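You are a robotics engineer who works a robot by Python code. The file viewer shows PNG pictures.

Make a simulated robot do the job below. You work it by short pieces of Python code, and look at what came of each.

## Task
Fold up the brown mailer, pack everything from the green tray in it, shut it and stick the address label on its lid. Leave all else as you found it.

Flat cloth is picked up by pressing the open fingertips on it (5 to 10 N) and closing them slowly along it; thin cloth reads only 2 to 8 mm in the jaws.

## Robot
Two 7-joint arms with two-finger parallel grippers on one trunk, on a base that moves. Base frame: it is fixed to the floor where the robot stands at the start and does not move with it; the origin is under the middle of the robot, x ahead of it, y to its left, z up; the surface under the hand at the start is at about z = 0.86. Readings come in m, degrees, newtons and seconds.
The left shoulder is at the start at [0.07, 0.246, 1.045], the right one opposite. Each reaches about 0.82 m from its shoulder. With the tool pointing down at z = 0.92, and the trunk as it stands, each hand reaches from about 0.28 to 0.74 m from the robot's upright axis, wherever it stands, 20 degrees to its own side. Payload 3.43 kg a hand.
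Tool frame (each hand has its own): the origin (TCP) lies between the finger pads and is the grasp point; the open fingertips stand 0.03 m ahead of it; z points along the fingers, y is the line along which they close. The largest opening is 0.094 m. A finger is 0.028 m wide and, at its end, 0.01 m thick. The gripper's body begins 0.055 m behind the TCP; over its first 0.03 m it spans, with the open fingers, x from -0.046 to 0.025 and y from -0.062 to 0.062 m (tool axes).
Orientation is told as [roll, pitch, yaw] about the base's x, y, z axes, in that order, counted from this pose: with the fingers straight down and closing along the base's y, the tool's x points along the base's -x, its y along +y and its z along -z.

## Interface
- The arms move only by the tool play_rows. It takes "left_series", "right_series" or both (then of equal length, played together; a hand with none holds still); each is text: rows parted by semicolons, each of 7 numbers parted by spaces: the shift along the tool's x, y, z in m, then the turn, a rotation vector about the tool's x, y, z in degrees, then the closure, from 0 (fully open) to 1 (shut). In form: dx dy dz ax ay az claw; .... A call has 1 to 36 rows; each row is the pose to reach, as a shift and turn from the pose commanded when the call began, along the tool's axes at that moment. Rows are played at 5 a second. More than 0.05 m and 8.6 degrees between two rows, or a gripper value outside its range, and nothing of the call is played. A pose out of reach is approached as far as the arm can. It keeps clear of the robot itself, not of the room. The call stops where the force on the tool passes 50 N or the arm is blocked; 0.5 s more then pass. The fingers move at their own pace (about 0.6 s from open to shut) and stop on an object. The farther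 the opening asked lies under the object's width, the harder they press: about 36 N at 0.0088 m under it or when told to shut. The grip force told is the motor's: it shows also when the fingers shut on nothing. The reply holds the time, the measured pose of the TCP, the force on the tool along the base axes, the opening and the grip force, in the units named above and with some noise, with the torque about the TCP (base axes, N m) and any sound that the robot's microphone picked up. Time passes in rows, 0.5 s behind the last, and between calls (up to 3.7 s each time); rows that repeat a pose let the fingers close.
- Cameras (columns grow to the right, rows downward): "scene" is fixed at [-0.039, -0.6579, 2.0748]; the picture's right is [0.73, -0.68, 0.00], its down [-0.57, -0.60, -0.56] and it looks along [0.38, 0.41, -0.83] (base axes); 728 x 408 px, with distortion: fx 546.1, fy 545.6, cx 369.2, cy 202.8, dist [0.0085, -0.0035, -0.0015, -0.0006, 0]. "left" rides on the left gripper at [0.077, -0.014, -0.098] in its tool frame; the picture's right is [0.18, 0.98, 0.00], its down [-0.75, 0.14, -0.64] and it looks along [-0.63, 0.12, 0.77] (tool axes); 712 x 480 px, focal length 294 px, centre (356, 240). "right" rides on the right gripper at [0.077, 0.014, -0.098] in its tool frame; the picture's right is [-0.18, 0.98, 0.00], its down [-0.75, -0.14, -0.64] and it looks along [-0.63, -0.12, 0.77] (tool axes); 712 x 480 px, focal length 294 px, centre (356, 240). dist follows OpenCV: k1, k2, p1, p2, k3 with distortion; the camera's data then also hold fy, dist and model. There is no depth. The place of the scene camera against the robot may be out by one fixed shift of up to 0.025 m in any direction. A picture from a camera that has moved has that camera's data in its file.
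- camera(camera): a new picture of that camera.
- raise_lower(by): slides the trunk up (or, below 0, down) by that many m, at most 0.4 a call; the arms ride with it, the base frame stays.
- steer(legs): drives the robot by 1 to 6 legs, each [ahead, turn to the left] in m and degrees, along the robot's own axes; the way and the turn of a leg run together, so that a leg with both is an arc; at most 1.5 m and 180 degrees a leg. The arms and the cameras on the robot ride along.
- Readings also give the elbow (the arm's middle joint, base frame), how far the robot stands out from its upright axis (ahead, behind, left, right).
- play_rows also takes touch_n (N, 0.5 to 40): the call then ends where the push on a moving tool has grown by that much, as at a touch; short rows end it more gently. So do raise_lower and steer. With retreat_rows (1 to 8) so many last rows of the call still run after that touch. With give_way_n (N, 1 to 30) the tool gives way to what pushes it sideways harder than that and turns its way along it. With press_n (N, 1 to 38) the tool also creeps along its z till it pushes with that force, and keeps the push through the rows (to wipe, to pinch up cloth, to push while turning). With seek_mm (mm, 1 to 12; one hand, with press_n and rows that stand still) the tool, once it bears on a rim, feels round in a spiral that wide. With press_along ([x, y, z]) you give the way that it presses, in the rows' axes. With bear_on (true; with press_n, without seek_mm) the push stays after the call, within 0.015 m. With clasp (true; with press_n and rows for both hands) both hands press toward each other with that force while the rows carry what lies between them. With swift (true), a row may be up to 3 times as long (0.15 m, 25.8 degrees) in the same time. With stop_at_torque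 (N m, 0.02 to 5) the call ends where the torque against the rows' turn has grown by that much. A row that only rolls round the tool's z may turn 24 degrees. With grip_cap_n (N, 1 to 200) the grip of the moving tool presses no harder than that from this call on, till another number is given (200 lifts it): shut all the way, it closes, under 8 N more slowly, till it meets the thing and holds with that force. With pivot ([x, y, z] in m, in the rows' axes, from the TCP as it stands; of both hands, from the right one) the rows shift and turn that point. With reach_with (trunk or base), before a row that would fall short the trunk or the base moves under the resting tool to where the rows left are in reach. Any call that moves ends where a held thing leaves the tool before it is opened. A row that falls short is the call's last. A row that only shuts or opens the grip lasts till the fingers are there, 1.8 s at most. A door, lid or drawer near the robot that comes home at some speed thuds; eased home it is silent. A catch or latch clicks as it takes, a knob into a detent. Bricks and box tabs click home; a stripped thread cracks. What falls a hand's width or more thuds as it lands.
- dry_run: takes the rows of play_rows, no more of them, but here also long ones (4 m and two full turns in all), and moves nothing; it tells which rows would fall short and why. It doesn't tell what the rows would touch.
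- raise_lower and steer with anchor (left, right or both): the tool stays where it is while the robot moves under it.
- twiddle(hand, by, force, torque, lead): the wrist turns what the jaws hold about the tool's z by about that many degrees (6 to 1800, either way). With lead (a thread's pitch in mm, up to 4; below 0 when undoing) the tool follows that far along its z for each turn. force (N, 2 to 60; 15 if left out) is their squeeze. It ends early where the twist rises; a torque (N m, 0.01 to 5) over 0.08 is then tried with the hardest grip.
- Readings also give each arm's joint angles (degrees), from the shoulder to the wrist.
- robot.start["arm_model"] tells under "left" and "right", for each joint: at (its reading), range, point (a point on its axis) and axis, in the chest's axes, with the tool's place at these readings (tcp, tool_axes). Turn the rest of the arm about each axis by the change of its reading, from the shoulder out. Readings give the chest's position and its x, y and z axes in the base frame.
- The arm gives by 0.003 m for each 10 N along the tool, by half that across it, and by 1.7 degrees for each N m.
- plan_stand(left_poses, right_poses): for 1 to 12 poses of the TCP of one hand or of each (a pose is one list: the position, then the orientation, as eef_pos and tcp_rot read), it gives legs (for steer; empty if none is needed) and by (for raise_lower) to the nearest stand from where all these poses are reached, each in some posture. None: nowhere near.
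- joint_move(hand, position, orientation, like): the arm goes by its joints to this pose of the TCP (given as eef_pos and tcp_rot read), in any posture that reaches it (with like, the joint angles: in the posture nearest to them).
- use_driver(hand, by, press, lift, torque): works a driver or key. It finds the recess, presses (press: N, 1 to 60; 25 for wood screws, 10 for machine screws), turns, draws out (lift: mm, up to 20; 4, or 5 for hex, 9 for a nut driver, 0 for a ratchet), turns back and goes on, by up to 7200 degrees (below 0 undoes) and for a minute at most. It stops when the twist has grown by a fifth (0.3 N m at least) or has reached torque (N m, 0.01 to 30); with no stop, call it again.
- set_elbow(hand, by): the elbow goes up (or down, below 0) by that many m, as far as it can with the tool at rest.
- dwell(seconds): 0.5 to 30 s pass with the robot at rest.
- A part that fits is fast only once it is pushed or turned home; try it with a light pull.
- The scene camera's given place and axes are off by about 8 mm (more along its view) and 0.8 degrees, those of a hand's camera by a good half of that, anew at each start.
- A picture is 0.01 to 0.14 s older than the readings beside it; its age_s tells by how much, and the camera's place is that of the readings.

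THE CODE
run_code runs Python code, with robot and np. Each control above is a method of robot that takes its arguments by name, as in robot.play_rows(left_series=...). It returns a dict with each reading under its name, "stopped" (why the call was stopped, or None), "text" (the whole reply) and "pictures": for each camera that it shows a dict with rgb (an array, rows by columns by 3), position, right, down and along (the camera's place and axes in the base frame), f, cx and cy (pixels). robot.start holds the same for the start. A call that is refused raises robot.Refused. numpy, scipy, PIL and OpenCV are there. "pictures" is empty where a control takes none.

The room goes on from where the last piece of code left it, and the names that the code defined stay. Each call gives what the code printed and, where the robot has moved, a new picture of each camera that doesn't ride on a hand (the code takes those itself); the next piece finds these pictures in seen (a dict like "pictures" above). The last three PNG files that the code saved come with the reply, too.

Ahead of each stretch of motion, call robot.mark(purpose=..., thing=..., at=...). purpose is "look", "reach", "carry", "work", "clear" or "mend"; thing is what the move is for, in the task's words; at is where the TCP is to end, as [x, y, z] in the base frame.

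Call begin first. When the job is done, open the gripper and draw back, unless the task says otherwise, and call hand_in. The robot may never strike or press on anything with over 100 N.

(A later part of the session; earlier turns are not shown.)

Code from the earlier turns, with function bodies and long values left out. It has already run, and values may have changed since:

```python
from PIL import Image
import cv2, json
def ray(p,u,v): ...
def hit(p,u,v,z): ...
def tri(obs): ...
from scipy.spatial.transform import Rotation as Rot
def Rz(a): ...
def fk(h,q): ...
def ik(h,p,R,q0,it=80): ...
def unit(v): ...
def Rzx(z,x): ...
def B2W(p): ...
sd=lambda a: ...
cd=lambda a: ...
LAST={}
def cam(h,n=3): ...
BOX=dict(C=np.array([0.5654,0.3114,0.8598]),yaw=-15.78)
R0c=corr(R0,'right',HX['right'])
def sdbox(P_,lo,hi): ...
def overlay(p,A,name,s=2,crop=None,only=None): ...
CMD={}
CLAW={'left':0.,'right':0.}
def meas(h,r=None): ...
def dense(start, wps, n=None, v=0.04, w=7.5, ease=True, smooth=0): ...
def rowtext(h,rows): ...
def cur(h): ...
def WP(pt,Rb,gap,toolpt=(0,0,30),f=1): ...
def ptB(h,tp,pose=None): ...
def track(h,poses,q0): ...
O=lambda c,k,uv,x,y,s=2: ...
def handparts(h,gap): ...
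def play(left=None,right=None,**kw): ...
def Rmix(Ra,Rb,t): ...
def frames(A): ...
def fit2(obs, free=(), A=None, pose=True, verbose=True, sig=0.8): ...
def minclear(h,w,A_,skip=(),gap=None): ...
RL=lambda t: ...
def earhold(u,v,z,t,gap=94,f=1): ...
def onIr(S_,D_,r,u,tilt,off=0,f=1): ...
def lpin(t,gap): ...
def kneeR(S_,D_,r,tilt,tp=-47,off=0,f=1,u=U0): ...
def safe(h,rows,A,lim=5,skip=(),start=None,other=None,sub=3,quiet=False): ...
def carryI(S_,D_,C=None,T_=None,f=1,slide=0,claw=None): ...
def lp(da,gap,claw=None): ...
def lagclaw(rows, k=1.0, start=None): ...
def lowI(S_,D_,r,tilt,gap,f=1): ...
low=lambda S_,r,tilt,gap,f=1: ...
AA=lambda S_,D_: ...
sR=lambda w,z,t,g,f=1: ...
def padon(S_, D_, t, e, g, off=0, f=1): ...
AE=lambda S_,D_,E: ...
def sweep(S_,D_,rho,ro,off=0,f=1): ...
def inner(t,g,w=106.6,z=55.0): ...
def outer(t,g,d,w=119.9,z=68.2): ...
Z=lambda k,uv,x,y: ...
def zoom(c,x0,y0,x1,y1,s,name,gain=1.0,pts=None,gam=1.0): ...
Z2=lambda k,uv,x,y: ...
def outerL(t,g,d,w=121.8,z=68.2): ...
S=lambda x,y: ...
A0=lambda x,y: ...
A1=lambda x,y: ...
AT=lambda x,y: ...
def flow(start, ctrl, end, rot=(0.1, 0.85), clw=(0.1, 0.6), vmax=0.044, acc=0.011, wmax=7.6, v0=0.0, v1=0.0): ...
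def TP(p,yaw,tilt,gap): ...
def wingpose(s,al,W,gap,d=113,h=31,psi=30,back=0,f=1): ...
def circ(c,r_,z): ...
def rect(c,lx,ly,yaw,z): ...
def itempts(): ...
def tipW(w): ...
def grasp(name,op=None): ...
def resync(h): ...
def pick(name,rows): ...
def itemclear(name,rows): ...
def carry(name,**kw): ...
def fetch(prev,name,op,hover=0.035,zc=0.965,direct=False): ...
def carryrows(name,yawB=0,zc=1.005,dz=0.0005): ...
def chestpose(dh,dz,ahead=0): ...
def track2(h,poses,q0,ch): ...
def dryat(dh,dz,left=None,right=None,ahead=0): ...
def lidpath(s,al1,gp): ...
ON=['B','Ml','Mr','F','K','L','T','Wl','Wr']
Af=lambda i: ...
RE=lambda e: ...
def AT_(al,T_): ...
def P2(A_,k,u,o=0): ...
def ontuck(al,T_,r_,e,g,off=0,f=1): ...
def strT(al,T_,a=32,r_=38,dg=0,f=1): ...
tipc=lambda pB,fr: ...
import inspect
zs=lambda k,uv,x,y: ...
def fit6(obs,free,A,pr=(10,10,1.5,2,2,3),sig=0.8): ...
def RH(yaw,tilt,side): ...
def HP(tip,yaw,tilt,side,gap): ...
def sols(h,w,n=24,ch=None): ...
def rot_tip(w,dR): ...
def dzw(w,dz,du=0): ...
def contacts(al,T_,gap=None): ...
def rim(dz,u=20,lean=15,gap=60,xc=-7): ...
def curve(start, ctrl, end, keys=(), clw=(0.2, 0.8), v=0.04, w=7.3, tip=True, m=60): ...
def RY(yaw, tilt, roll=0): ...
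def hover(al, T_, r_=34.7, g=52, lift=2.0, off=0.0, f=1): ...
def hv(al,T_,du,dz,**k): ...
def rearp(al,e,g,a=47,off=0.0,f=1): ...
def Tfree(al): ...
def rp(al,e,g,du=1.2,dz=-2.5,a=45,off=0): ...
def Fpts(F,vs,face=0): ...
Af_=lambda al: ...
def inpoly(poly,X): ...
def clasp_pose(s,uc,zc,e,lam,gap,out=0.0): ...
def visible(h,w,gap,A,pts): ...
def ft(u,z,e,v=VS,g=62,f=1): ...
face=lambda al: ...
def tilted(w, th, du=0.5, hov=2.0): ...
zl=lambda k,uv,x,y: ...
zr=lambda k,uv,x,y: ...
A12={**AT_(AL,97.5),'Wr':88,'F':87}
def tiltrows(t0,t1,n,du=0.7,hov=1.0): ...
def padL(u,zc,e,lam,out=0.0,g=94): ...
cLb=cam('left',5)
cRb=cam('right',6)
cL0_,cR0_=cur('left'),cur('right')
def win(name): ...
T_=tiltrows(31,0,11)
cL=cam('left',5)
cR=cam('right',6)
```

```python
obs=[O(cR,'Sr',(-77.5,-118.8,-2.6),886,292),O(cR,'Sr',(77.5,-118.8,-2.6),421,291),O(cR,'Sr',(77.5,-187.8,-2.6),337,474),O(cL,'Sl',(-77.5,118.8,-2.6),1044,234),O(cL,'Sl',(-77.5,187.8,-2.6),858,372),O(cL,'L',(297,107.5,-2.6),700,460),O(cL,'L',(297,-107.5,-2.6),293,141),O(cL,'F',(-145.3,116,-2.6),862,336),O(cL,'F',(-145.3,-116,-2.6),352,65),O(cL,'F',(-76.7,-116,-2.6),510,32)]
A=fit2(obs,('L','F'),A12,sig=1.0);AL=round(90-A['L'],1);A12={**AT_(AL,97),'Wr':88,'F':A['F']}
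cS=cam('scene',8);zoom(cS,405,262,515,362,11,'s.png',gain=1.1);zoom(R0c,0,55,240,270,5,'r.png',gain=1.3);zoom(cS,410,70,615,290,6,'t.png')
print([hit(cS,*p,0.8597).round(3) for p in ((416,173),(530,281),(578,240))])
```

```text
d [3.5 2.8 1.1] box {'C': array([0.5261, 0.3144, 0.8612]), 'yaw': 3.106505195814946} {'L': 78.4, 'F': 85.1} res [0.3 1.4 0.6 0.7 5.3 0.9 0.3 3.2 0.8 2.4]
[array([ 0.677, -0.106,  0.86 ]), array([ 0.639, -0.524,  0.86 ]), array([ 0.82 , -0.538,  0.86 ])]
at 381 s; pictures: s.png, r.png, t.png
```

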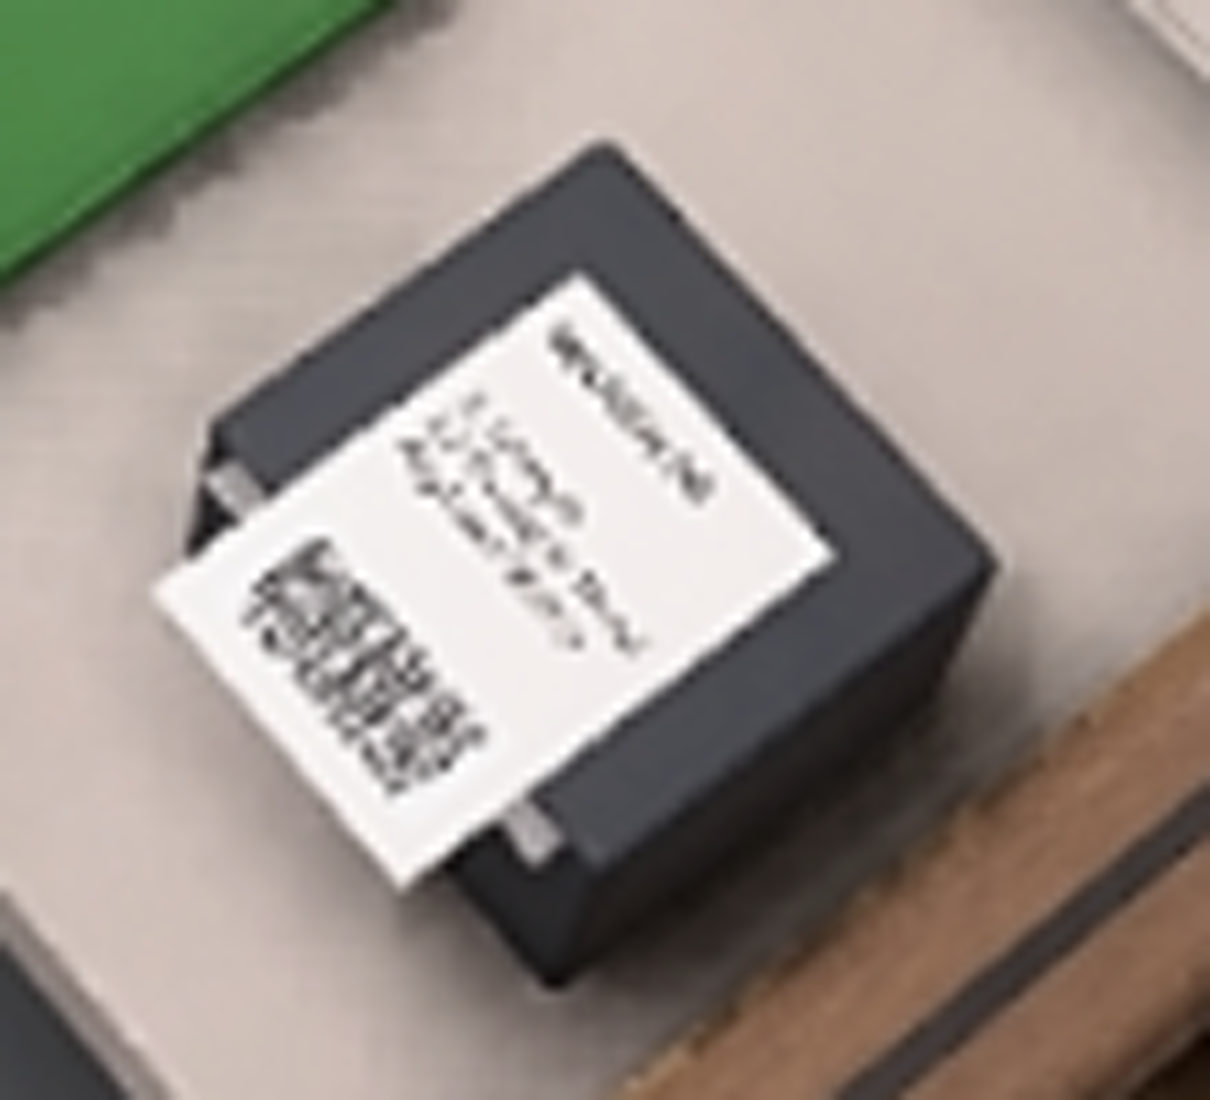

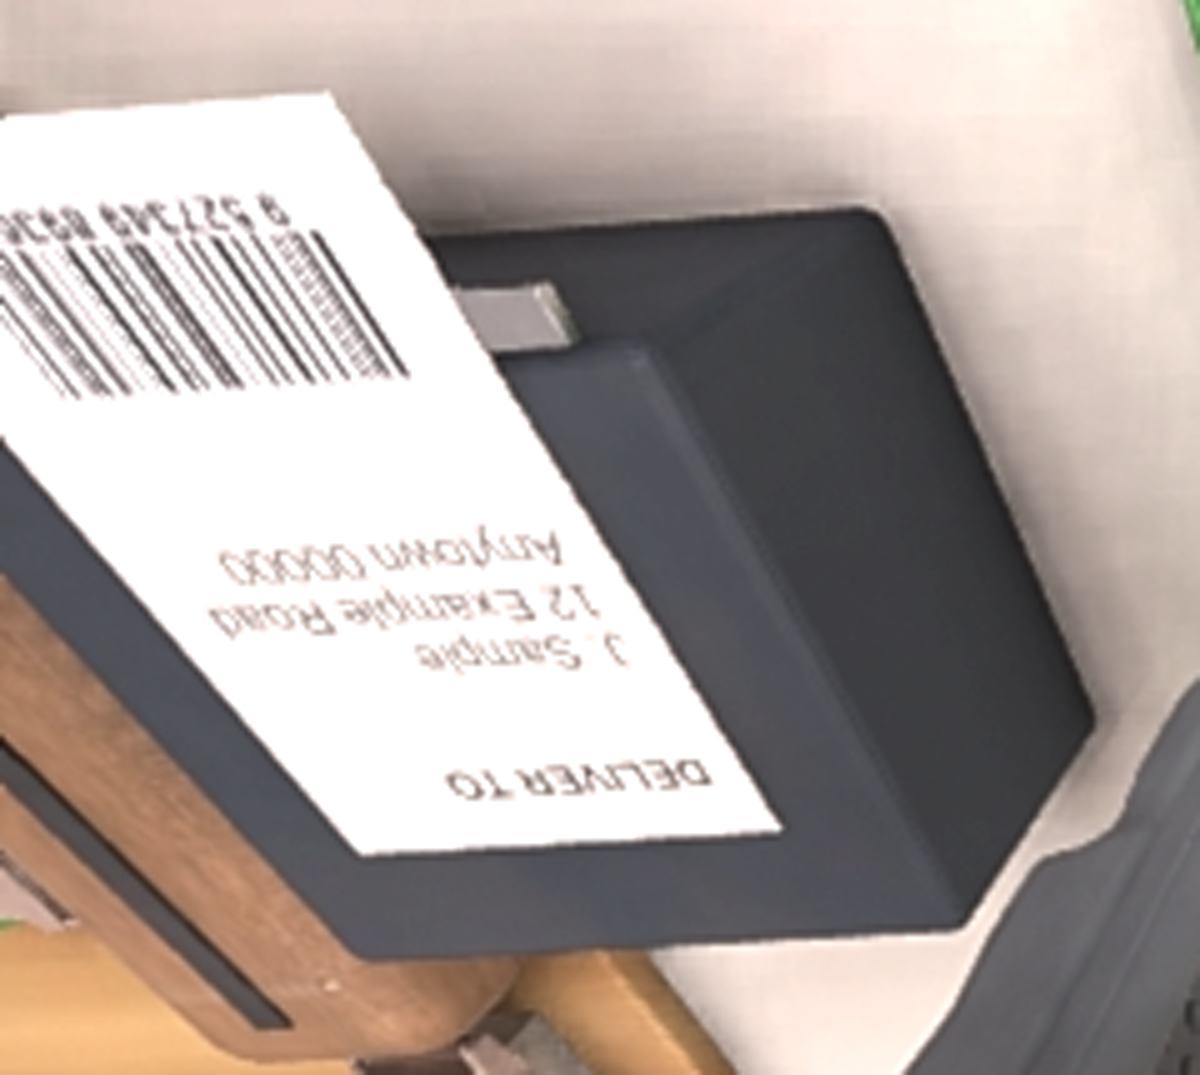

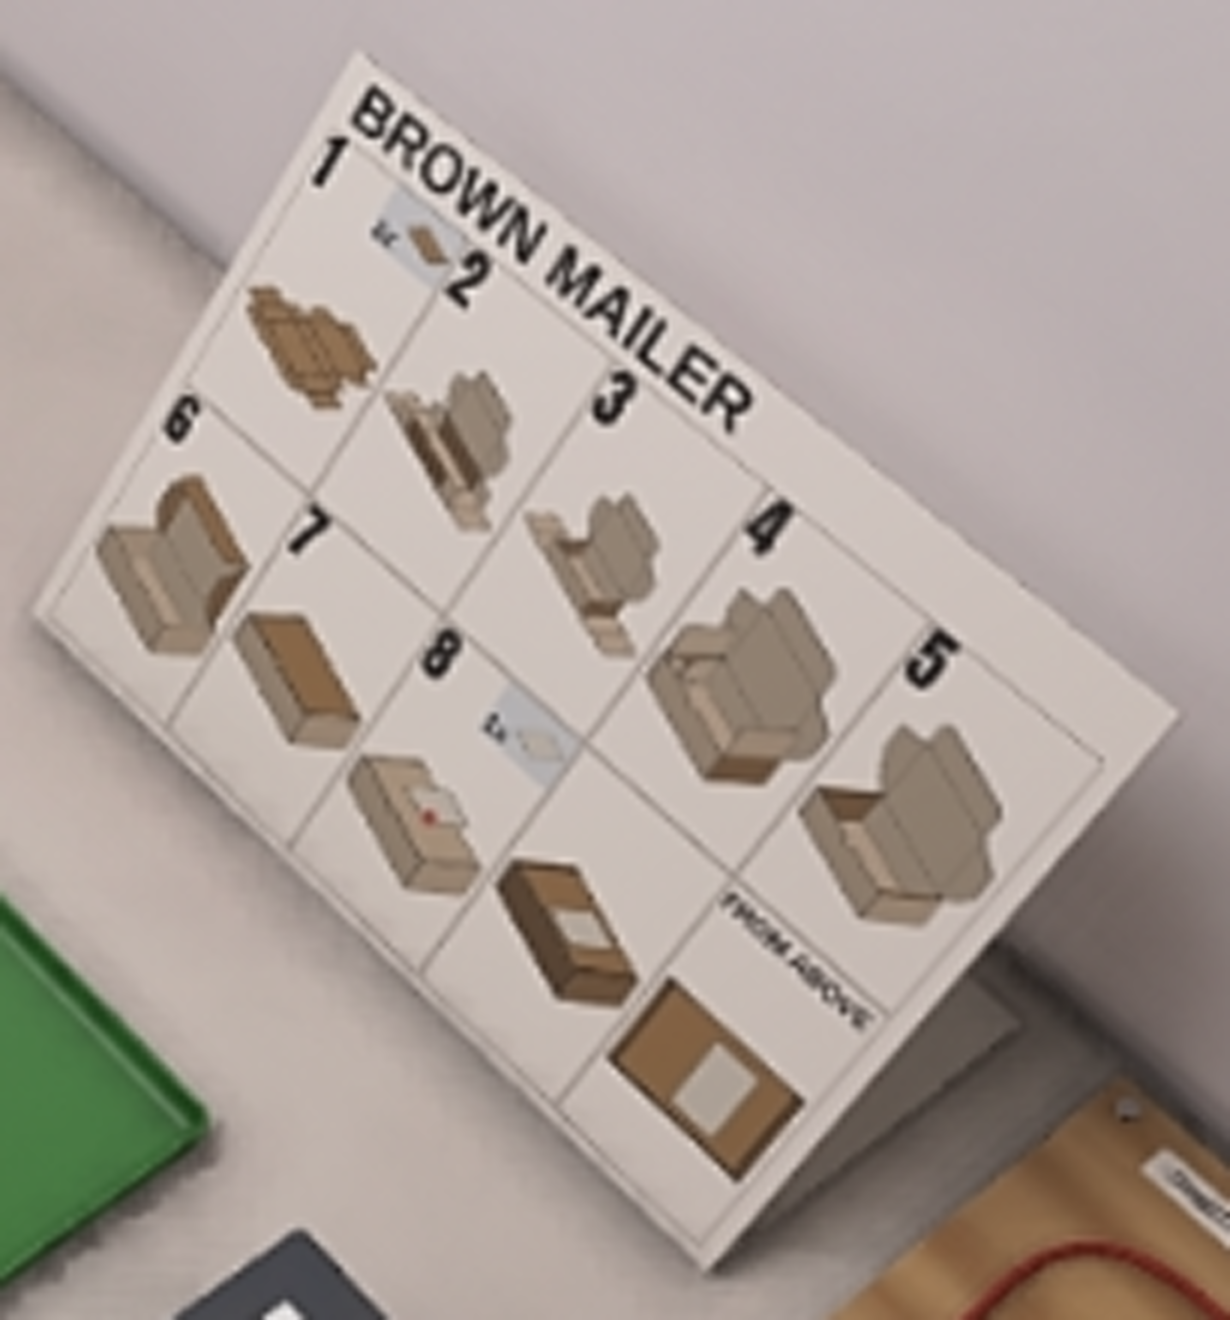

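```python
Hh=cv2.getPerspectiveTransform(np.float32([(668,977),(804,1100),(740,1182),(608,1057)]),np.float32([(79,121),(79,-121),(-79,-121),(-79,121)]))
print(cv2.perspectiveTransform(np.float32([[(718,1042),(758,1078),(714,1135),(674,1099)]]),Hh).round())
LS=[(153,590),(579,272),(836,553),(403,892)];print([hit(cS,405+x/11,262+y/11,0.933).round(4) for x,y in LS])
LR=[(330,92),(783,829),(361,855)];print([hit(R0c,x/5,55+y/5,0.933).round(4) for x,y in LR])
ch=chestpose(0,0)
def fkW(h,q):
    p,R,pts,ax=fk(h,q);return ch[0]+ch[1]@p,ch[1]@R,np.array([ch[0]+ch[1]@x for x in pts])
def ikW(h,w,q0): return ik(h,ch[1].T@(w[0]-ch[0]),ch[1].T@w[1],q0,200)
qa=np.array(LAST['right_joint angles'])
for yw in (-6.5,-20):
  qb,e=ikW('right',HP((0.325,-0.451,0.937),yw,0,1,30),[92,103,46,63,75,-60,-34]);print(qb.round(),e)
qb,e=ikW('right',HP((0.325,-0.451,0.937),-6.5,0,1,30),[92,103,46,63,75,-60,-34])
for s in np.linspace(0,1,9):
    p,R,pts=fkW('right',qa+(qb-qa)*s);print(round(s,2),(p+0.03*R[:,2]).round(3),'z',R[:,2].round(2),'x',R[:,0].round(2),'elb',pts[3].round(2))
```

```text
[[[ 56.  14.]
  [ 57. -57.]
  [-54. -57.]
  [-56.  14.]]]
[array([ 0.3532, -0.4154,  0.933 ]), array([ 0.4673, -0.4283,  0.933 ]), array([ 0.458 , -0.5046,  0.933 ]), array([ 0.3432, -0.4915,  0.933 ])]
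[array([ 0.3518, -0.4139,  0.933 ]), array([ 0.4649, -0.4288,  0.933 ]), array([ 0.4559, -0.5051,  0.933 ])]
[ 89. 112.  51.  70.  69. -60. -33.] 3.897594093003174e-06
[ 94. 120.  53.  84.  79. -41. -60.] 2.8097390400071207e-06
0.0 [0.495 0.18  0.905] z [ 0.2   0.41 -0.89] x [ 0.14 -0.91 -0.39] elb [ 0.22 -0.12  1.23]
0.12 [0.496 0.14  0.898] z [ 0.16  0.55 -0.82] x [-0.21 -0.79 -0.57] elb [ 0.2  -0.15  1.2 ]
0.25 [0.5   0.094 0.896] z [ 0.2   0.68 -0.71] x [-0.52 -0.54 -0.66] elb [ 0.17 -0.17  1.18]
0.38 [0.505 0.037 0.898] z [ 0.31  0.76 -0.57] x [-0.73 -0.19 -0.65] elb [ 0.14 -0.19  1.16]
0.5 [ 0.506 -0.035  0.902] z [ 0.48  0.77 -0.43] x [-0.8   0.19 -0.57] elb [ 0.1  -0.21  1.14]
0.62 [ 0.497 -0.125  0.906] z [ 0.68  0.67 -0.29] x [-0.72  0.54 -0.43] elb [ 0.06 -0.22  1.13]
0.75 [ 0.469 -0.229  0.911] z [ 0.86  0.48 -0.18] x [-0.51  0.81 -0.28] elb [ 0.02 -0.22  1.13]
0.88 [ 0.413 -0.341  0.92 ] z [ 0.97  0.21 -0.08] x [-0.22  0.97 -0.13] elb [-0.02 -0.22  1.12]
1.0 [ 0.325 -0.451  0.937] z [ 0.99 -0.11 -0.  ] x [0.11 0.99 0.  ] elb [-0.07 -0.21  1.13]
at 381 s; pictures: none, as the robot has not moved
```

```python
LABC=np.array([0.3478,-0.4531,0.9328]);LY=-6.9   # middle of the label's near edge, its heading
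def L2W(a,b=0,c=0): return LABC+Rz(LY)@np.array([a,b,c])/1000
OBST={'disp':(L2W(82,0,-37),LY,(54,56,37)),'label':(L2W(57,0,0),LY,(57,39,0.5)),'tray':(np.array([0.456,-0.215,0.8665]),-6.2,(90,119,7)),'table':(np.array([0.345+0.3,-0.45-0.03,0.84]),-5.5,(300,950,19.7)),'sheet':(np.array([0.75,-0.325,1.0]),-5.2,(92,212,150)),'board':(np.array([0.55,-0.8,0.89]),-5.5,(230,250,35))}
def handpts(h,gap):
    out=[]
    for n,(lo,hi) in handparts(h,gap).items():
        g=np.array(np.meshgrid(*[np.linspace(a,b,max(2,int((b-a)/12)+1)) for a,b in zip(lo,hi)])).reshape(3,-1).T;out.append((n,g))
    return out
def obst(h,rows,start=None,extra=None):
    R_=[start or cur(h)]+list(rows);worst={}
    for i in range(len(R_)-1):
        for s in (0.5,1):
            p=R_[i][0]*(1-s)+R_[i+1][0]*s;R=Rmix(R_[i][1],R_[i+1][1],s)
            for n,g in handpts(h,94*(1-R_[i+1][2]))+([('held',extra)] if extra is not None else []):
                X=p*1000+g@R.T
                for k,(c,yw,hs) in OBST.items():
                    d=sdbox((X-c*1000)@Rz(yw),-np.array(hs),np.array(hs)).min()
                    if d<worst.get(k,(1e9,))[0]: worst[k]=(round(float(d)),n,i+s)
    return worst
RB=Rz(BOX['yaw'])
for h,s,d in (('left',1,0.004),('right',-1,0.005)): print(h,ptB(h,(0,0,30)))
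pre=HP(L2W(-22,0,3),LY,0,1,30)
qs=lambda s:fkW('right',qa+(qb-qa)*s)[1]
st=cur('right');t0=ptB('right',(0,0,30))
cands={'A':[(0.08,st[1]),(0.3,qs(0.25)),(0.5,qs(0.5)),(0.7,qs(0.75)),(0.92,pre[1])],'B':[(0.08,st[1]),(0.92,pre[1])]}
for k,keys in cands.items():
    rows=curve(st,[B2W(t0+[0,-45,10]),np.array([0.48,0.0,1.0]),np.array([0.38,-0.27,1.0]),L2W(-60,25,25)],pre,keys,clw=(0.3,0.7),v=0.04)
    tr=track('right',rows,qa);print(k,len(rows),[t[0] for t in tr[3::5]],tr[-1],obst('right',rows));safe('right',rows[1:],A12,lim=15,start=rows[1]);play(right=rows,dry=True)
```

```text
left [-55.942   86.0203  78.3052]
right [ -39.032  -132.0128   42.1506]
A 29 [[122, 63, 48, 99, -36, -61, -46], [127, 81, 46, 93, -19, -76, -31], [130, 101, 49, 89, -12, -82, -11], [127, 119, 56, 88, -11, -76, 2], [126, 135, 60, 89, -12, -58, 5], [139, 134, 54, 70, -10, -50, 2]] ([139, 134, 54, 70, -10, -50, 2], np.float64(0.0)) {'disp': (50, 'f-', 29), 'label': (25, 'f-', 29), 'tray': (78, 'f-', 24.5), 'table': (30, 'f+', 0.5), 'sheet': (162, 'body', 8), 'board': (68, 'f-', 29)}
28 rows []
dry 29 rows: every row is in reach
B 27 [[121, 69, 49, 103, -39, -55, -52], [123, 96, 51, 101, -21, -61, -52], [123, 115, 52, 96, -5, -64, -44], [121, 129, 54, 92, 6, -59, -33], [117, 134, 56, 87, 14, -45, -20]] ([124, 127, 49, 70, 18, -48, -14], np.float64(0.0)) {'disp': (50, 'f-', 27), 'label': (25, 'f-', 27), 'tray': (67, 'body', 17.5), 'table': (30, 'f+', 0.5), 'sheet': (178, 'body', 5.5), 'board': (68, 'f-', 27)}
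26 rows []
dry 27 rows: every row is in reach
at 381 s; pictures: scene
```

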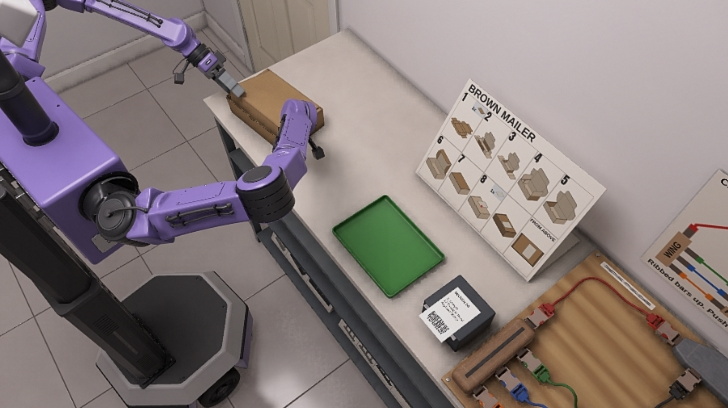

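```python
rowsB=rows;goB=rowsB[2::4]+[pre]
grip=HP(L2W(18,0,0),LY,0,1,0);lift=HP(L2W(-10,0,45),LY,0,1,0)
place=lambda tl=7,yw=0:HP(B2W((-39,-22,82)),BOX['yaw']+yw,tl,1,0)
above=HP(B2W((-45,-22,115)),BOX['yaw'],7,1,0)
q1=track('right',goB+[grip,lift],qa)[-1][0];print(q1)
for name,mids in {'level':[HP((0.42,-0.3,1.0),-5,3,1,0),HP((0.50,-0.1,1.0),0,5,1,0),HP((0.52,0.1,1.0),2,7,1,0)],
  'yawed':[HP((0.42,-0.3,1.0),5,3,1,0),HP((0.50,-0.1,1.0),15,5,1,0),HP((0.52,0.1,1.0),20,7,1,0)],
  'tilted':[HP((0.42,-0.3,1.0),-5,10,1,0),HP((0.50,-0.1,1.0),0,25,1,0),HP((0.52,0.1,1.0),10,25,1,0)],
  'far':[HP((0.46,-0.3,1.02),-5,3,1,0),HP((0.55,-0.1,1.02),0,10,1,0),HP((0.57,0.1,1.0),5,10,1,0)]}.items():
    seq_=goB+[grip,lift]+mids+[above,place()]
    fine=dense(lift,mids+[above,place()]);tr=track2('right',fine,q1,ch)
    print(name,len(seq_),robot.dry_run(right_series=rowtext('right',seq_))['text'][:300]);print('   ',[(t[0],t[1],t[3]) for t in tr[4::7]+tr[-1:]])
```

```text
[118, 125, 56, 74, 17, -44, -11]
level 15 every row is in reach
    [([116, 128, 57, 104, 10, -14, -22], 0.0, [-0.12, -0.18, 1.06]), ([152, 124, 18, 128, -13, 31, -36], 0.0, [-0.03, -0.18, 0.99]), ([169, 146, -32, 133, -50, 66, -62], 157.1, [-0.01, -0.08, 0.9]), ([169, 146, -44, 126, -63, 68, -57], 211.8, [-0.01, -0.08, 0.89])]
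yawed 15 every row is in reach
    [([112, 123, 59, 97, 12, -29, -13], 0.0, [-0.1, -0.19, 1.08]), ([139, 113, 29, 121, 5, 5, -30], 0.1, [-0.03, -0.2, 1.05]), ([169, 146, -28, 133, -37, 57, -64], 136.6, [-0.01, -0.08, 0.9]), ([169, 146, -44, 126, -63, 68, -57], 211.8, [-0.01, -0.08, 0.89])]
tilted 15 every row is in reach
    [([102, 124, 66, 106, 7, -10, -14], 0.0, [-0.12, -0.19, 1.1]), ([68, 98, 101, 128, 16, 38, -31], 0.0, [0.01, -0.22, 1.16]), ([64, 52, 95, 130, -33, 88, -29], 0.0, [0.2, -0.13, 1.06]), ([60, 33, 87, 117, -57, 103, -28], 0.2, [0.24, -0.05, 1.01])]
far 15 every row is in reach
    [([117, 123, 57, 99, 11, -14, -20], 0.0, [-0.09, -0.19, 1.07]), ([151, 99, 17, 119, -11, 32, -14], 0.0, [0.03, -0.22, 1.1]), ([120, 36, 36, 125, -27, 87, 16], 0.0, [0.24, -0.08, 1.25]), ([108, 10, 43, 117, -27, 112, 11], 0.2, [0.29, 0.05, 1.22])]
at 381 s; pictures: scene
```

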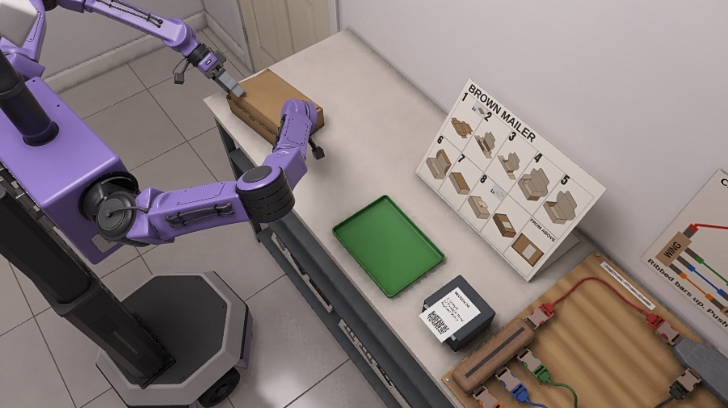

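```python
RB=Rz(BOX['yaw'])
CMD['right']=(CMD['right'][0]+RB@np.array([0,0.005,0]),Rot.from_rotvec(RB@np.array([np.radians(1.0),0,0])).as_matrix()@CMD['right'][1])
CMD['left']=(CMD['left'][0]+RB@np.array([0,-0.004,-0.0015]),Rot.from_rotvec(RB@np.array([-np.radians(1.5),0,0])).as_matrix()@CMD['left'][1])
def RD(e): return Rzx((cd(e),0,-sd(e)),(-sd(e),0,-cd(e)))
def lidtop(al,d,v=0): return (frames(AT_(al,90))['L']@np.array([146.5+d,v,-2.9,1]))[:3]
def onlid(al,d,v,dz,e=80,g=44,f=1): return WP(lidtop(al,d,v)+[0,0,dz],RD(e),g,(10,0,29.7),f)
print(lidtop(AL,128),lidtop(-2.4,128),lidtop(0,128))
hi=onlid(AL,128,22,10);t0=ptB('left',(0,0,30));t1=ptB('left',(0,0,30),hi)
rL=curve(cur('left'),[B2W(t0+[0,16,6]),B2W(t0+[0,5,55]),B2W(t1+[0,15,30])],hi,[(0.12,cur('left')[1]),(0.85,hi[1])],clw=(0.45,0.9),v=0.025)
rL=rL[:-1]+[onlid(al,128,22,dz)[:3] for al,dz in ((AL,8),(AL,1),(8.5,-1.5),(5.5,-2.5),(2.5,-2.5),(0,-2.5),(-1.8,-2.5),(-2.4,-2.5),(-2.4,-2.5))]
n1=len(rL);waitL=WP((35,5,135),RD(74),44,(10,0,29.7))[:3]
rL+=curve(rL[-1],[B2W(ptB('left',(0,0,30),rL[-1])+[0,0,40])],waitL,v=0.025)
print(len(rL),n1);safe('left',rL[1:n1-8],A12,lim=10,start=rL[1],other=pre)
st=cur('right');t0=ptB('right',(0,0,30))
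rR=curve(st,[B2W(t0+[0,-50,8]),np.array([0.48,0.0,1.0]),np.array([0.38,-0.27,1.0]),L2W(-60,25,25)],pre,[(0.08,st[1]),(0.92,pre[1])],clw=(0.3,0.7),v=0.04)
print(len(rR),obst('right',rR));safe('right',rR[1:],A12,lim=15,start=rR[1]);print([ptB('right',(0,0,30),w).round(1) for w in rR[:3]])
play(left=rL,right=rR,dry=True)
```

```text
[-48.2634   0.      96.7951] [-51.2757   0.      65.7381] [-51.3   0.   71.1]
25 18
9 rows [((5.4, np.float64(3.3), 78), ('f+', 'L')), ((5.4, np.float64(3.3), 78), ('f+', 'Wl')), ((6.4, np.float64(0.3), 94), ('f+', 'Ml')), ((6.4, np.float64(0.3), 94), ('f+', 'Sl')), ((8.3, np.float64(9.0), 44), ('f-', 'L')), ((9.2, np.float64(0.3), 94), ('f+', 'FEl'))]
27 {'disp': (50, 'f-', 27), 'label': (25, 'f-', 27), 'tray': (66, 'body', 17.5), 'table': (30, 'f+', 0.5), 'sheet': (179, 'body', 5.5), 'board': (68, 'f-', 27)}
26 rows []
[array([ -39.2, -136.3,   44.4]), array([ -41. , -164.4,   53.2]), array([ -45.6, -199.1,   67.7])]
dry 27 rows: every row is in reach
at 381 s; pictures: scene
```

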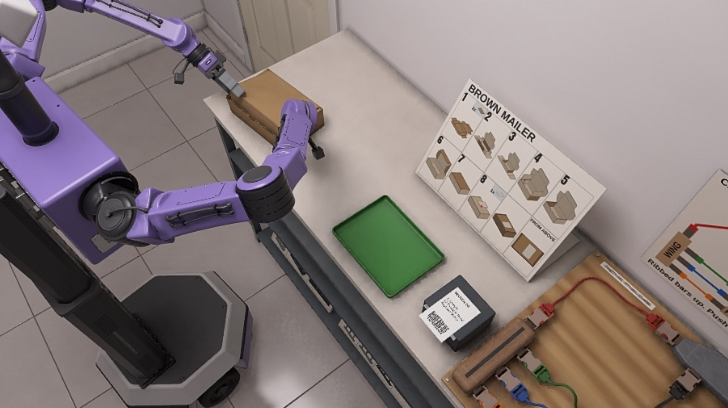

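```python
t0=ptB('left',(0,0,30));t1=ptB('left',(0,0,30),hi)
rL=curve(cur('left'),[B2W(t0+[0,20,6]),B2W(t0+[0,18,68]),B2W(t1+[0,25,38])],hi,[(0.12,cur('left')[1]),(0.85,hi[1])],clw=(0.5,0.92),v=0.017,w=5)
n0=len(rL);safe('left',rL[1:],A12,lim=10,start=rL[1],other=pre)
rL=rL[:-1]+[onlid(al,128,22,dz)[:3] for al,dz in ((AL,8),(AL,2),(10,-1),(7.5,-2.2),(5,-2.5),(2.5,-2.5),(0.3,-2.5),(-1.4,-2.5),(-2.4,-2.5),(-2.4,-3))]
print(n0,len(rL))
robot.mark(purpose='work',thing='lid of the brown mailer, press it shut',at=rL[-1][0].round(4).tolist())
r=play(left=rL,right=rR)
print(ptB('left',(10,0,29.7),meas('left')))
cL=cam('left',3);cR=cam('right',4);cS=cam('scene');A0_={**AT_(-1.5,87),'Wr':88,'F':86}
overlay(cL,A0_,'l.png',2,only=ON);overlay(cS,A0_,'s.png',7,(190,30,370,170),only=ON)
zoom(cR,0,0,712,480,2,'r.png',pts=[L2W(a,b) for a in (0,28,114.5) for b in (-38.5,38.5)])
```

```text
13 rows [((7.3, np.float64(0.3), 94), ('f+', 'Sl')), ((9.9, np.float64(1.3), 94), ('f+', 'Ml'))]
14 23
t 387.5 stopped: None
  >> stops so far: 1, the hardest at 82 N
  left tipB [-45.7  20.5  69.6] [  0.1 -10.5   2.5] F_B [ 2.3 -0.2 11.5] T [-0.03, 0.02, -0.04] gap 0.0446 0.6 q [135, -12, 30, 84, -13, -52, 60]
  right tipB [-241.1 -752.3   76. ] [ 90.1   0.  -97. ] F_B [-1.6 -0.   0.2] T [0.0, -0.04, 0.01] gap 0.0293 0.1 q [123, 126, 49, 70, 21, -48, -16]
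  err left [-3.5 -1.4  5.1] [ 0.07 -0.61 -0.53]
  err right [-0.1  1.   1. ] [ 0.06 -0.07 -0.11]
[-54.4935  20.6887  67.8296]
at 388 s; pictures: scene, l.png, s.png, r.png
```

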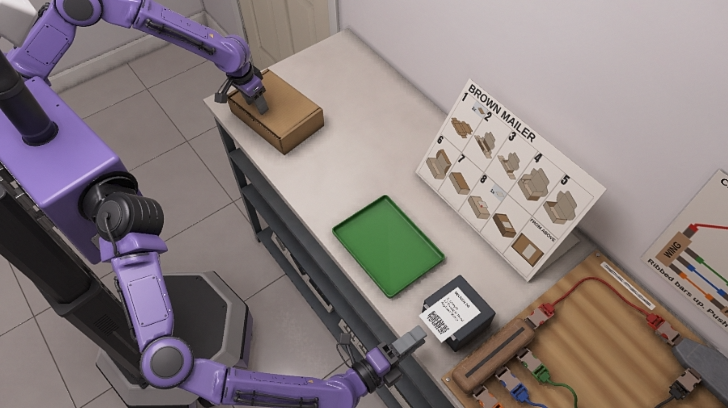

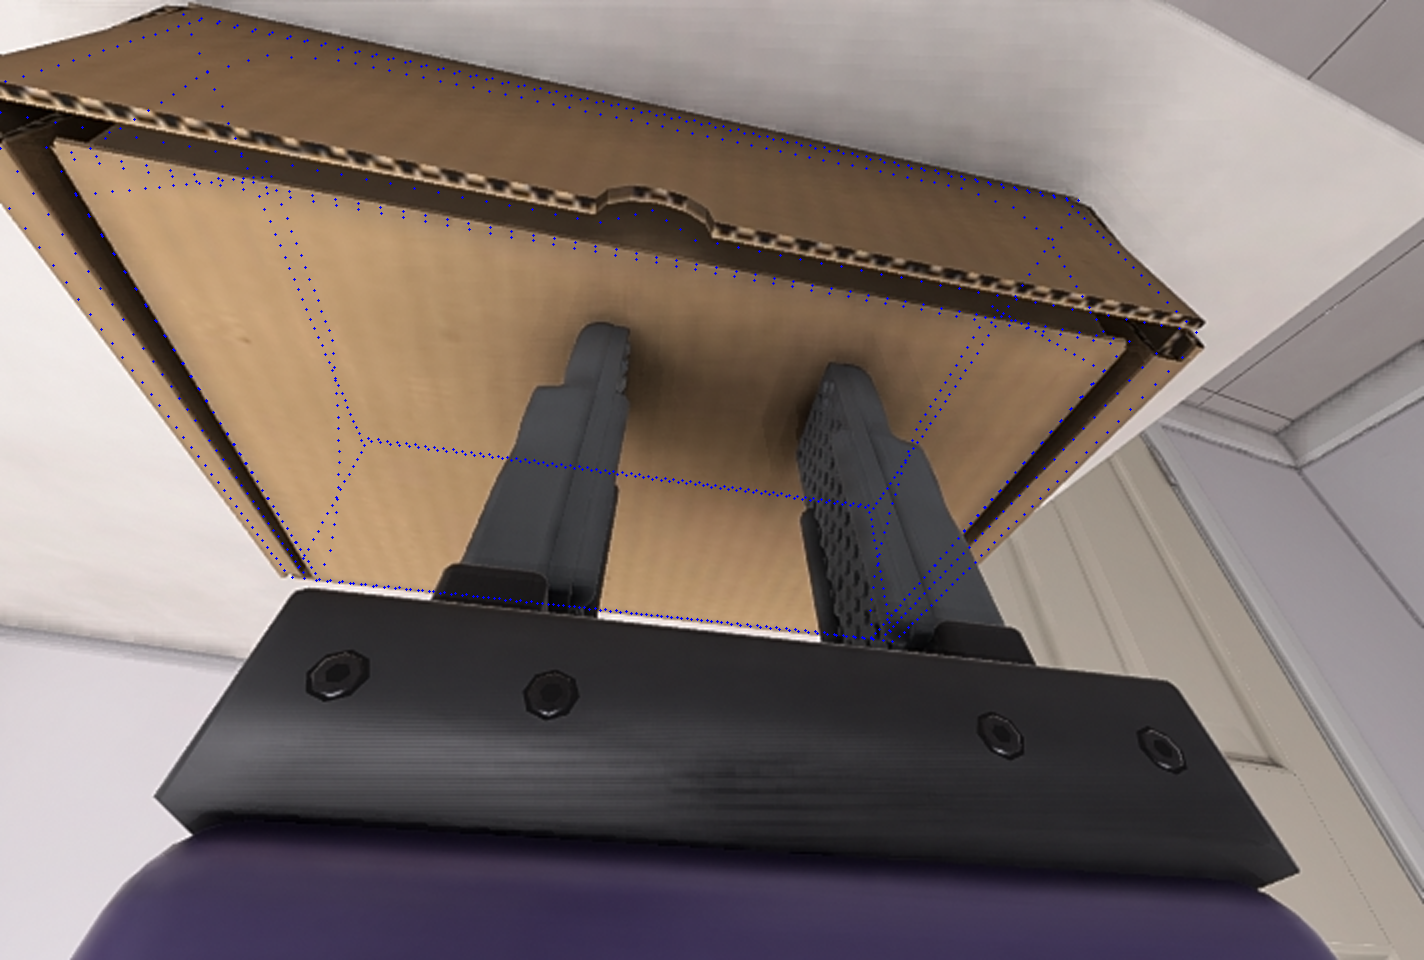

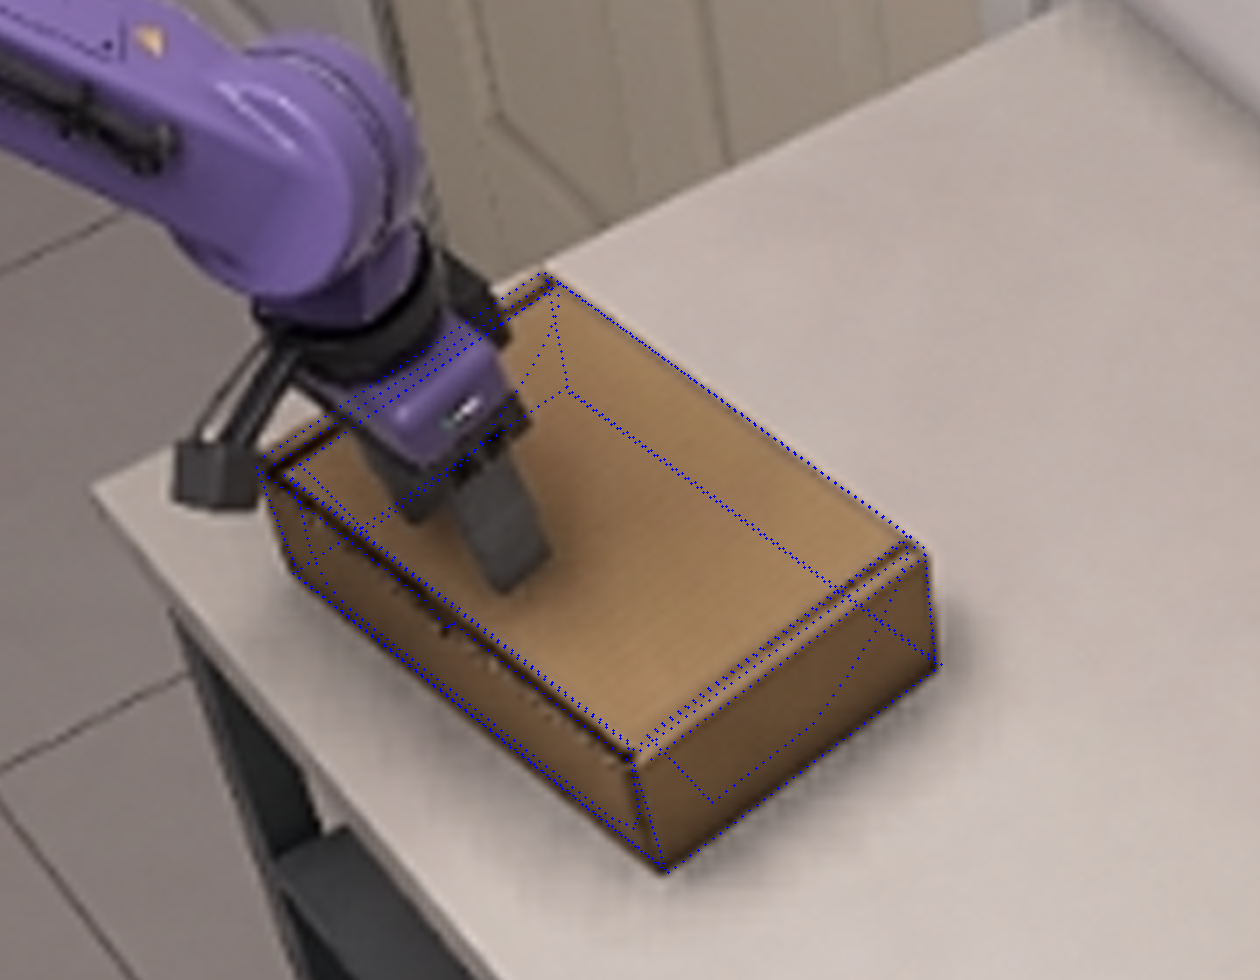

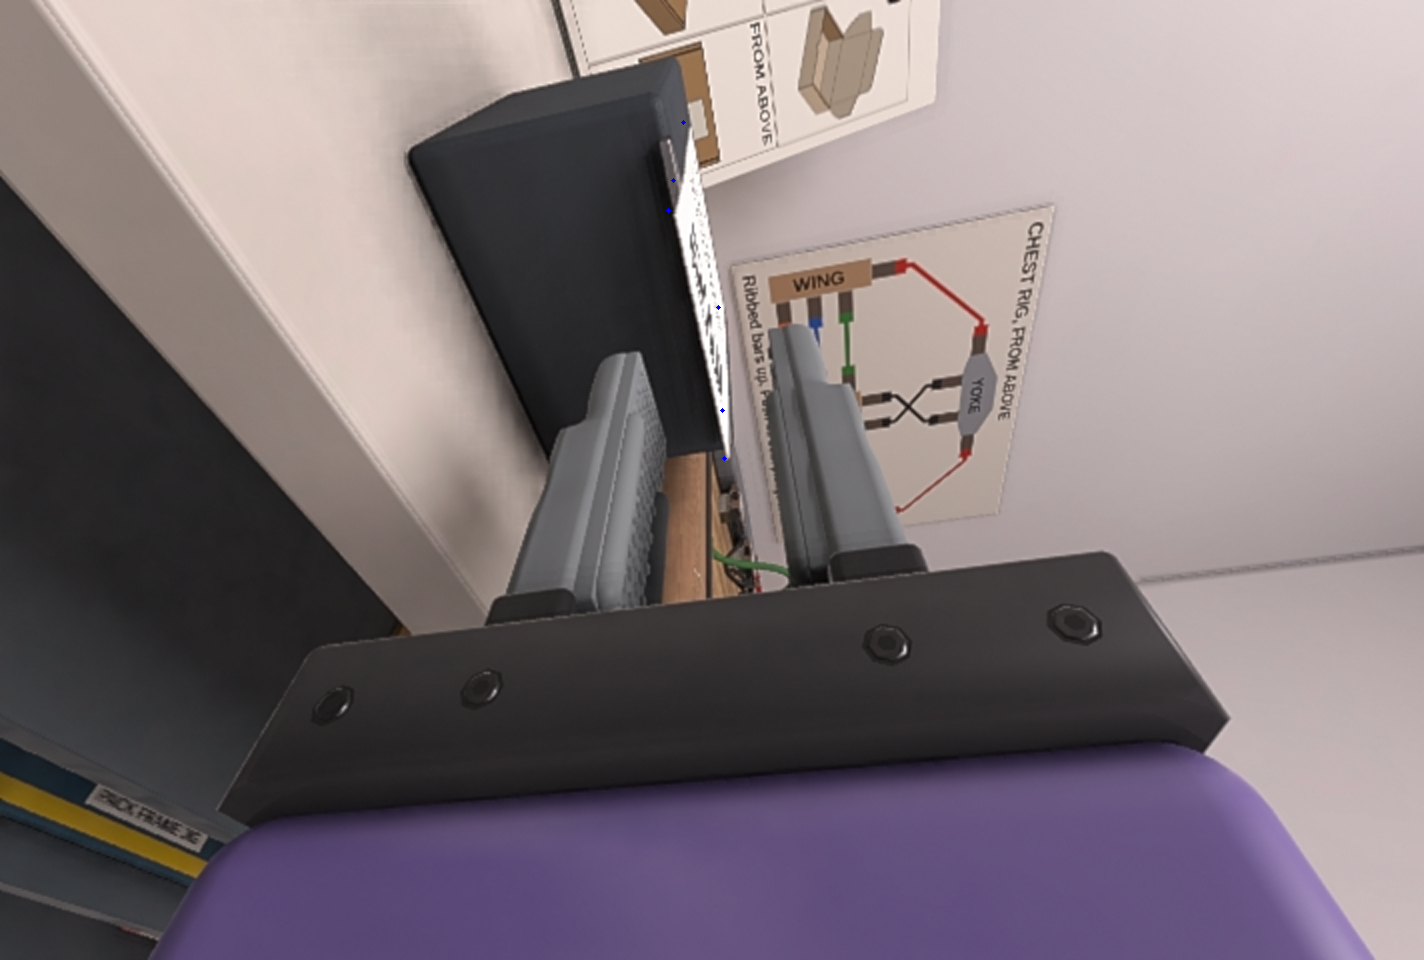

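```python
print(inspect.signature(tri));zoom(cR,320,50,380,240,7,'r.png',gain=1.0)
cRl=cR
def tri_(obs):
    A_=np.zeros((3,3));b=np.zeros(3)
    for c,x,y,w in obs:
        d=unit(ray(c,x,y));M=(np.eye(3)-np.outer(d,d))*w;A_+=M;b+=M@c['position']
    return np.linalg.solve(A_,b)
S_=lambda i:(cS,405+LS[i][0]/11,262+LS[i][1]/11,0.2)
for nm,ob in (('near-left',[(cR,675/2,215/2,1),(R0c,330/5,55+92/5,0.5),S_(0)]),('near-right',[(cR,728/2,458/2,1),S_(3)]),('far-left',[(cR,692/2,126/2,1),(R0c,783/5,55+829/5,0.5),S_(1)]),('far-right',[(cR,726/2,308/2,1),(R0c,361/5,55+855/5,0.5),S_(2)]),('bar-left',[(cR,666/2,140/2,1),(R0c,545/5,55+284/5,0.5)])):
    p=tri_(ob);print(nm,p.round(4),(Rz(LY).T@(p-LABC)*1000).round(1))
print((Rz(LY).T@(meas('right')[0]+0.03*meas('right')[1][:,2]-LABC)*1000).round(1))
```

```text
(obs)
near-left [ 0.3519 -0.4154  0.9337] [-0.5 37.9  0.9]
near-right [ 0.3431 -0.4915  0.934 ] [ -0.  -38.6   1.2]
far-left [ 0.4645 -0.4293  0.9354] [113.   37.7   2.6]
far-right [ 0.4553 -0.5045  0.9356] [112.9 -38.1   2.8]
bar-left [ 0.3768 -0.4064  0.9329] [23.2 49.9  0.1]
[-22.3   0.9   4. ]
at 388 s; pictures: r.png
```

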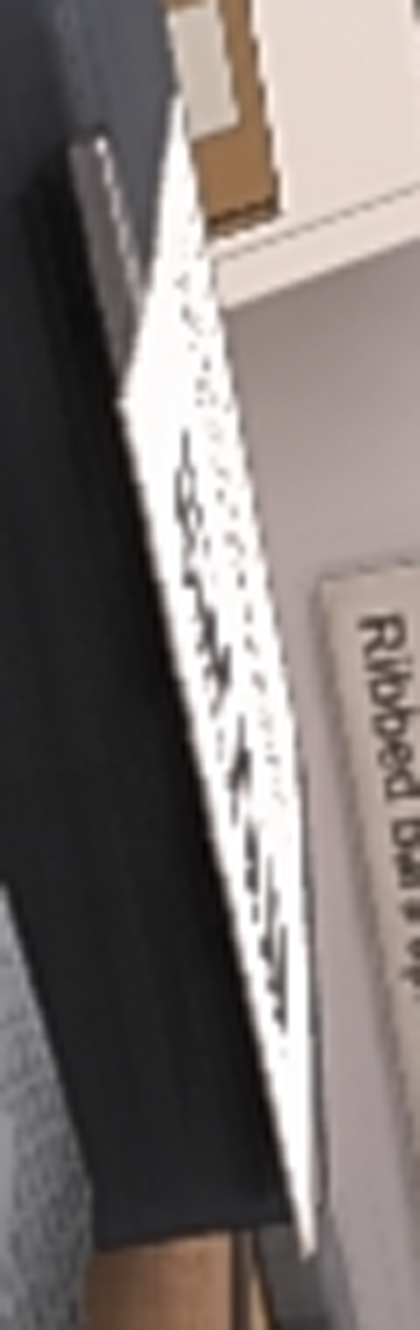

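```python
g1=HP(L2W(17,-0.5,0.3),LY,-0.3,1,14)
rR=dense(cur('right'),[HP(L2W(-5,-0.5,0.6),LY,-0.3,1,22),g1],n=5)
rR=lagclaw(rR,1,CLAW['right'])+[(g1[0],g1[1],1.0)]*4
rL=curve(cur('left'),[B2W(ptB('left',(0,0,30))+[0,0,45])],waitL,v=0.022)
print(len(rL),len(rR),obst('right',rR))
robot.mark(purpose='reach',thing='address label',at=g1[0].round(4).tolist())
r=play(left=rL,right=rR)
print((Rz(LY).T@(meas('right')[0]+0.03*meas('right')[1][:,2]-LABC)*1000).round(1))
cL=cam('left',3);cR=cam('right',4);cS=cam('scene')
overlay(cL,A0_,'l.png',2,only=ON);zoom(cR,200,0,500,330,3.5,'r.png');zoom(cS,385,262,515,382,9,'s.png')
```

```text
8 10 {'disp': (11, 'f-', 10), 'label': (0, 'f-', 10), 'tray': (107, 'cam', 10), 'table': (51, 'F-', 4), 'sheet': (279, 'f-', 5), 'board': (61, 'f-', 3)}
t 389.7 stopped: None
  >> left_mean force: [0.14, -0.06, 0.28]
  >> right_mean force: [-0.07, 0.12, 2.52]
  >> stops so far: 1, the hardest at 82 N
  left tipB [ 40.1   2.6 138.4] [  0.3 -16.1   2.5] F_B [ 0.2 -0.5  0.7] T [0.03, -0.04, 0.04] gap 0.0442 0.1 q [128, -15, 29, 59, -8, -67, 58]
  right tipB [-202.7 -759.5   74.4] [ 90.5   0.  -96.7] F_B [-1.   0.2  3.4] T [-0.03, -0.08, -0.01] gap 0.0 36.2 q [131, 121, 42, 65, 22, -47, -17]
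  err left [-4.  -2.2  0.4] [ 0.19 -0.14 -0.57]
  err right [0.6 1.  1.6] [ 0.03 -0.15  0.17]
[17.4  0.6  2. ]
at 390 s; pictures: scene, l.png, r.png, s.png
```

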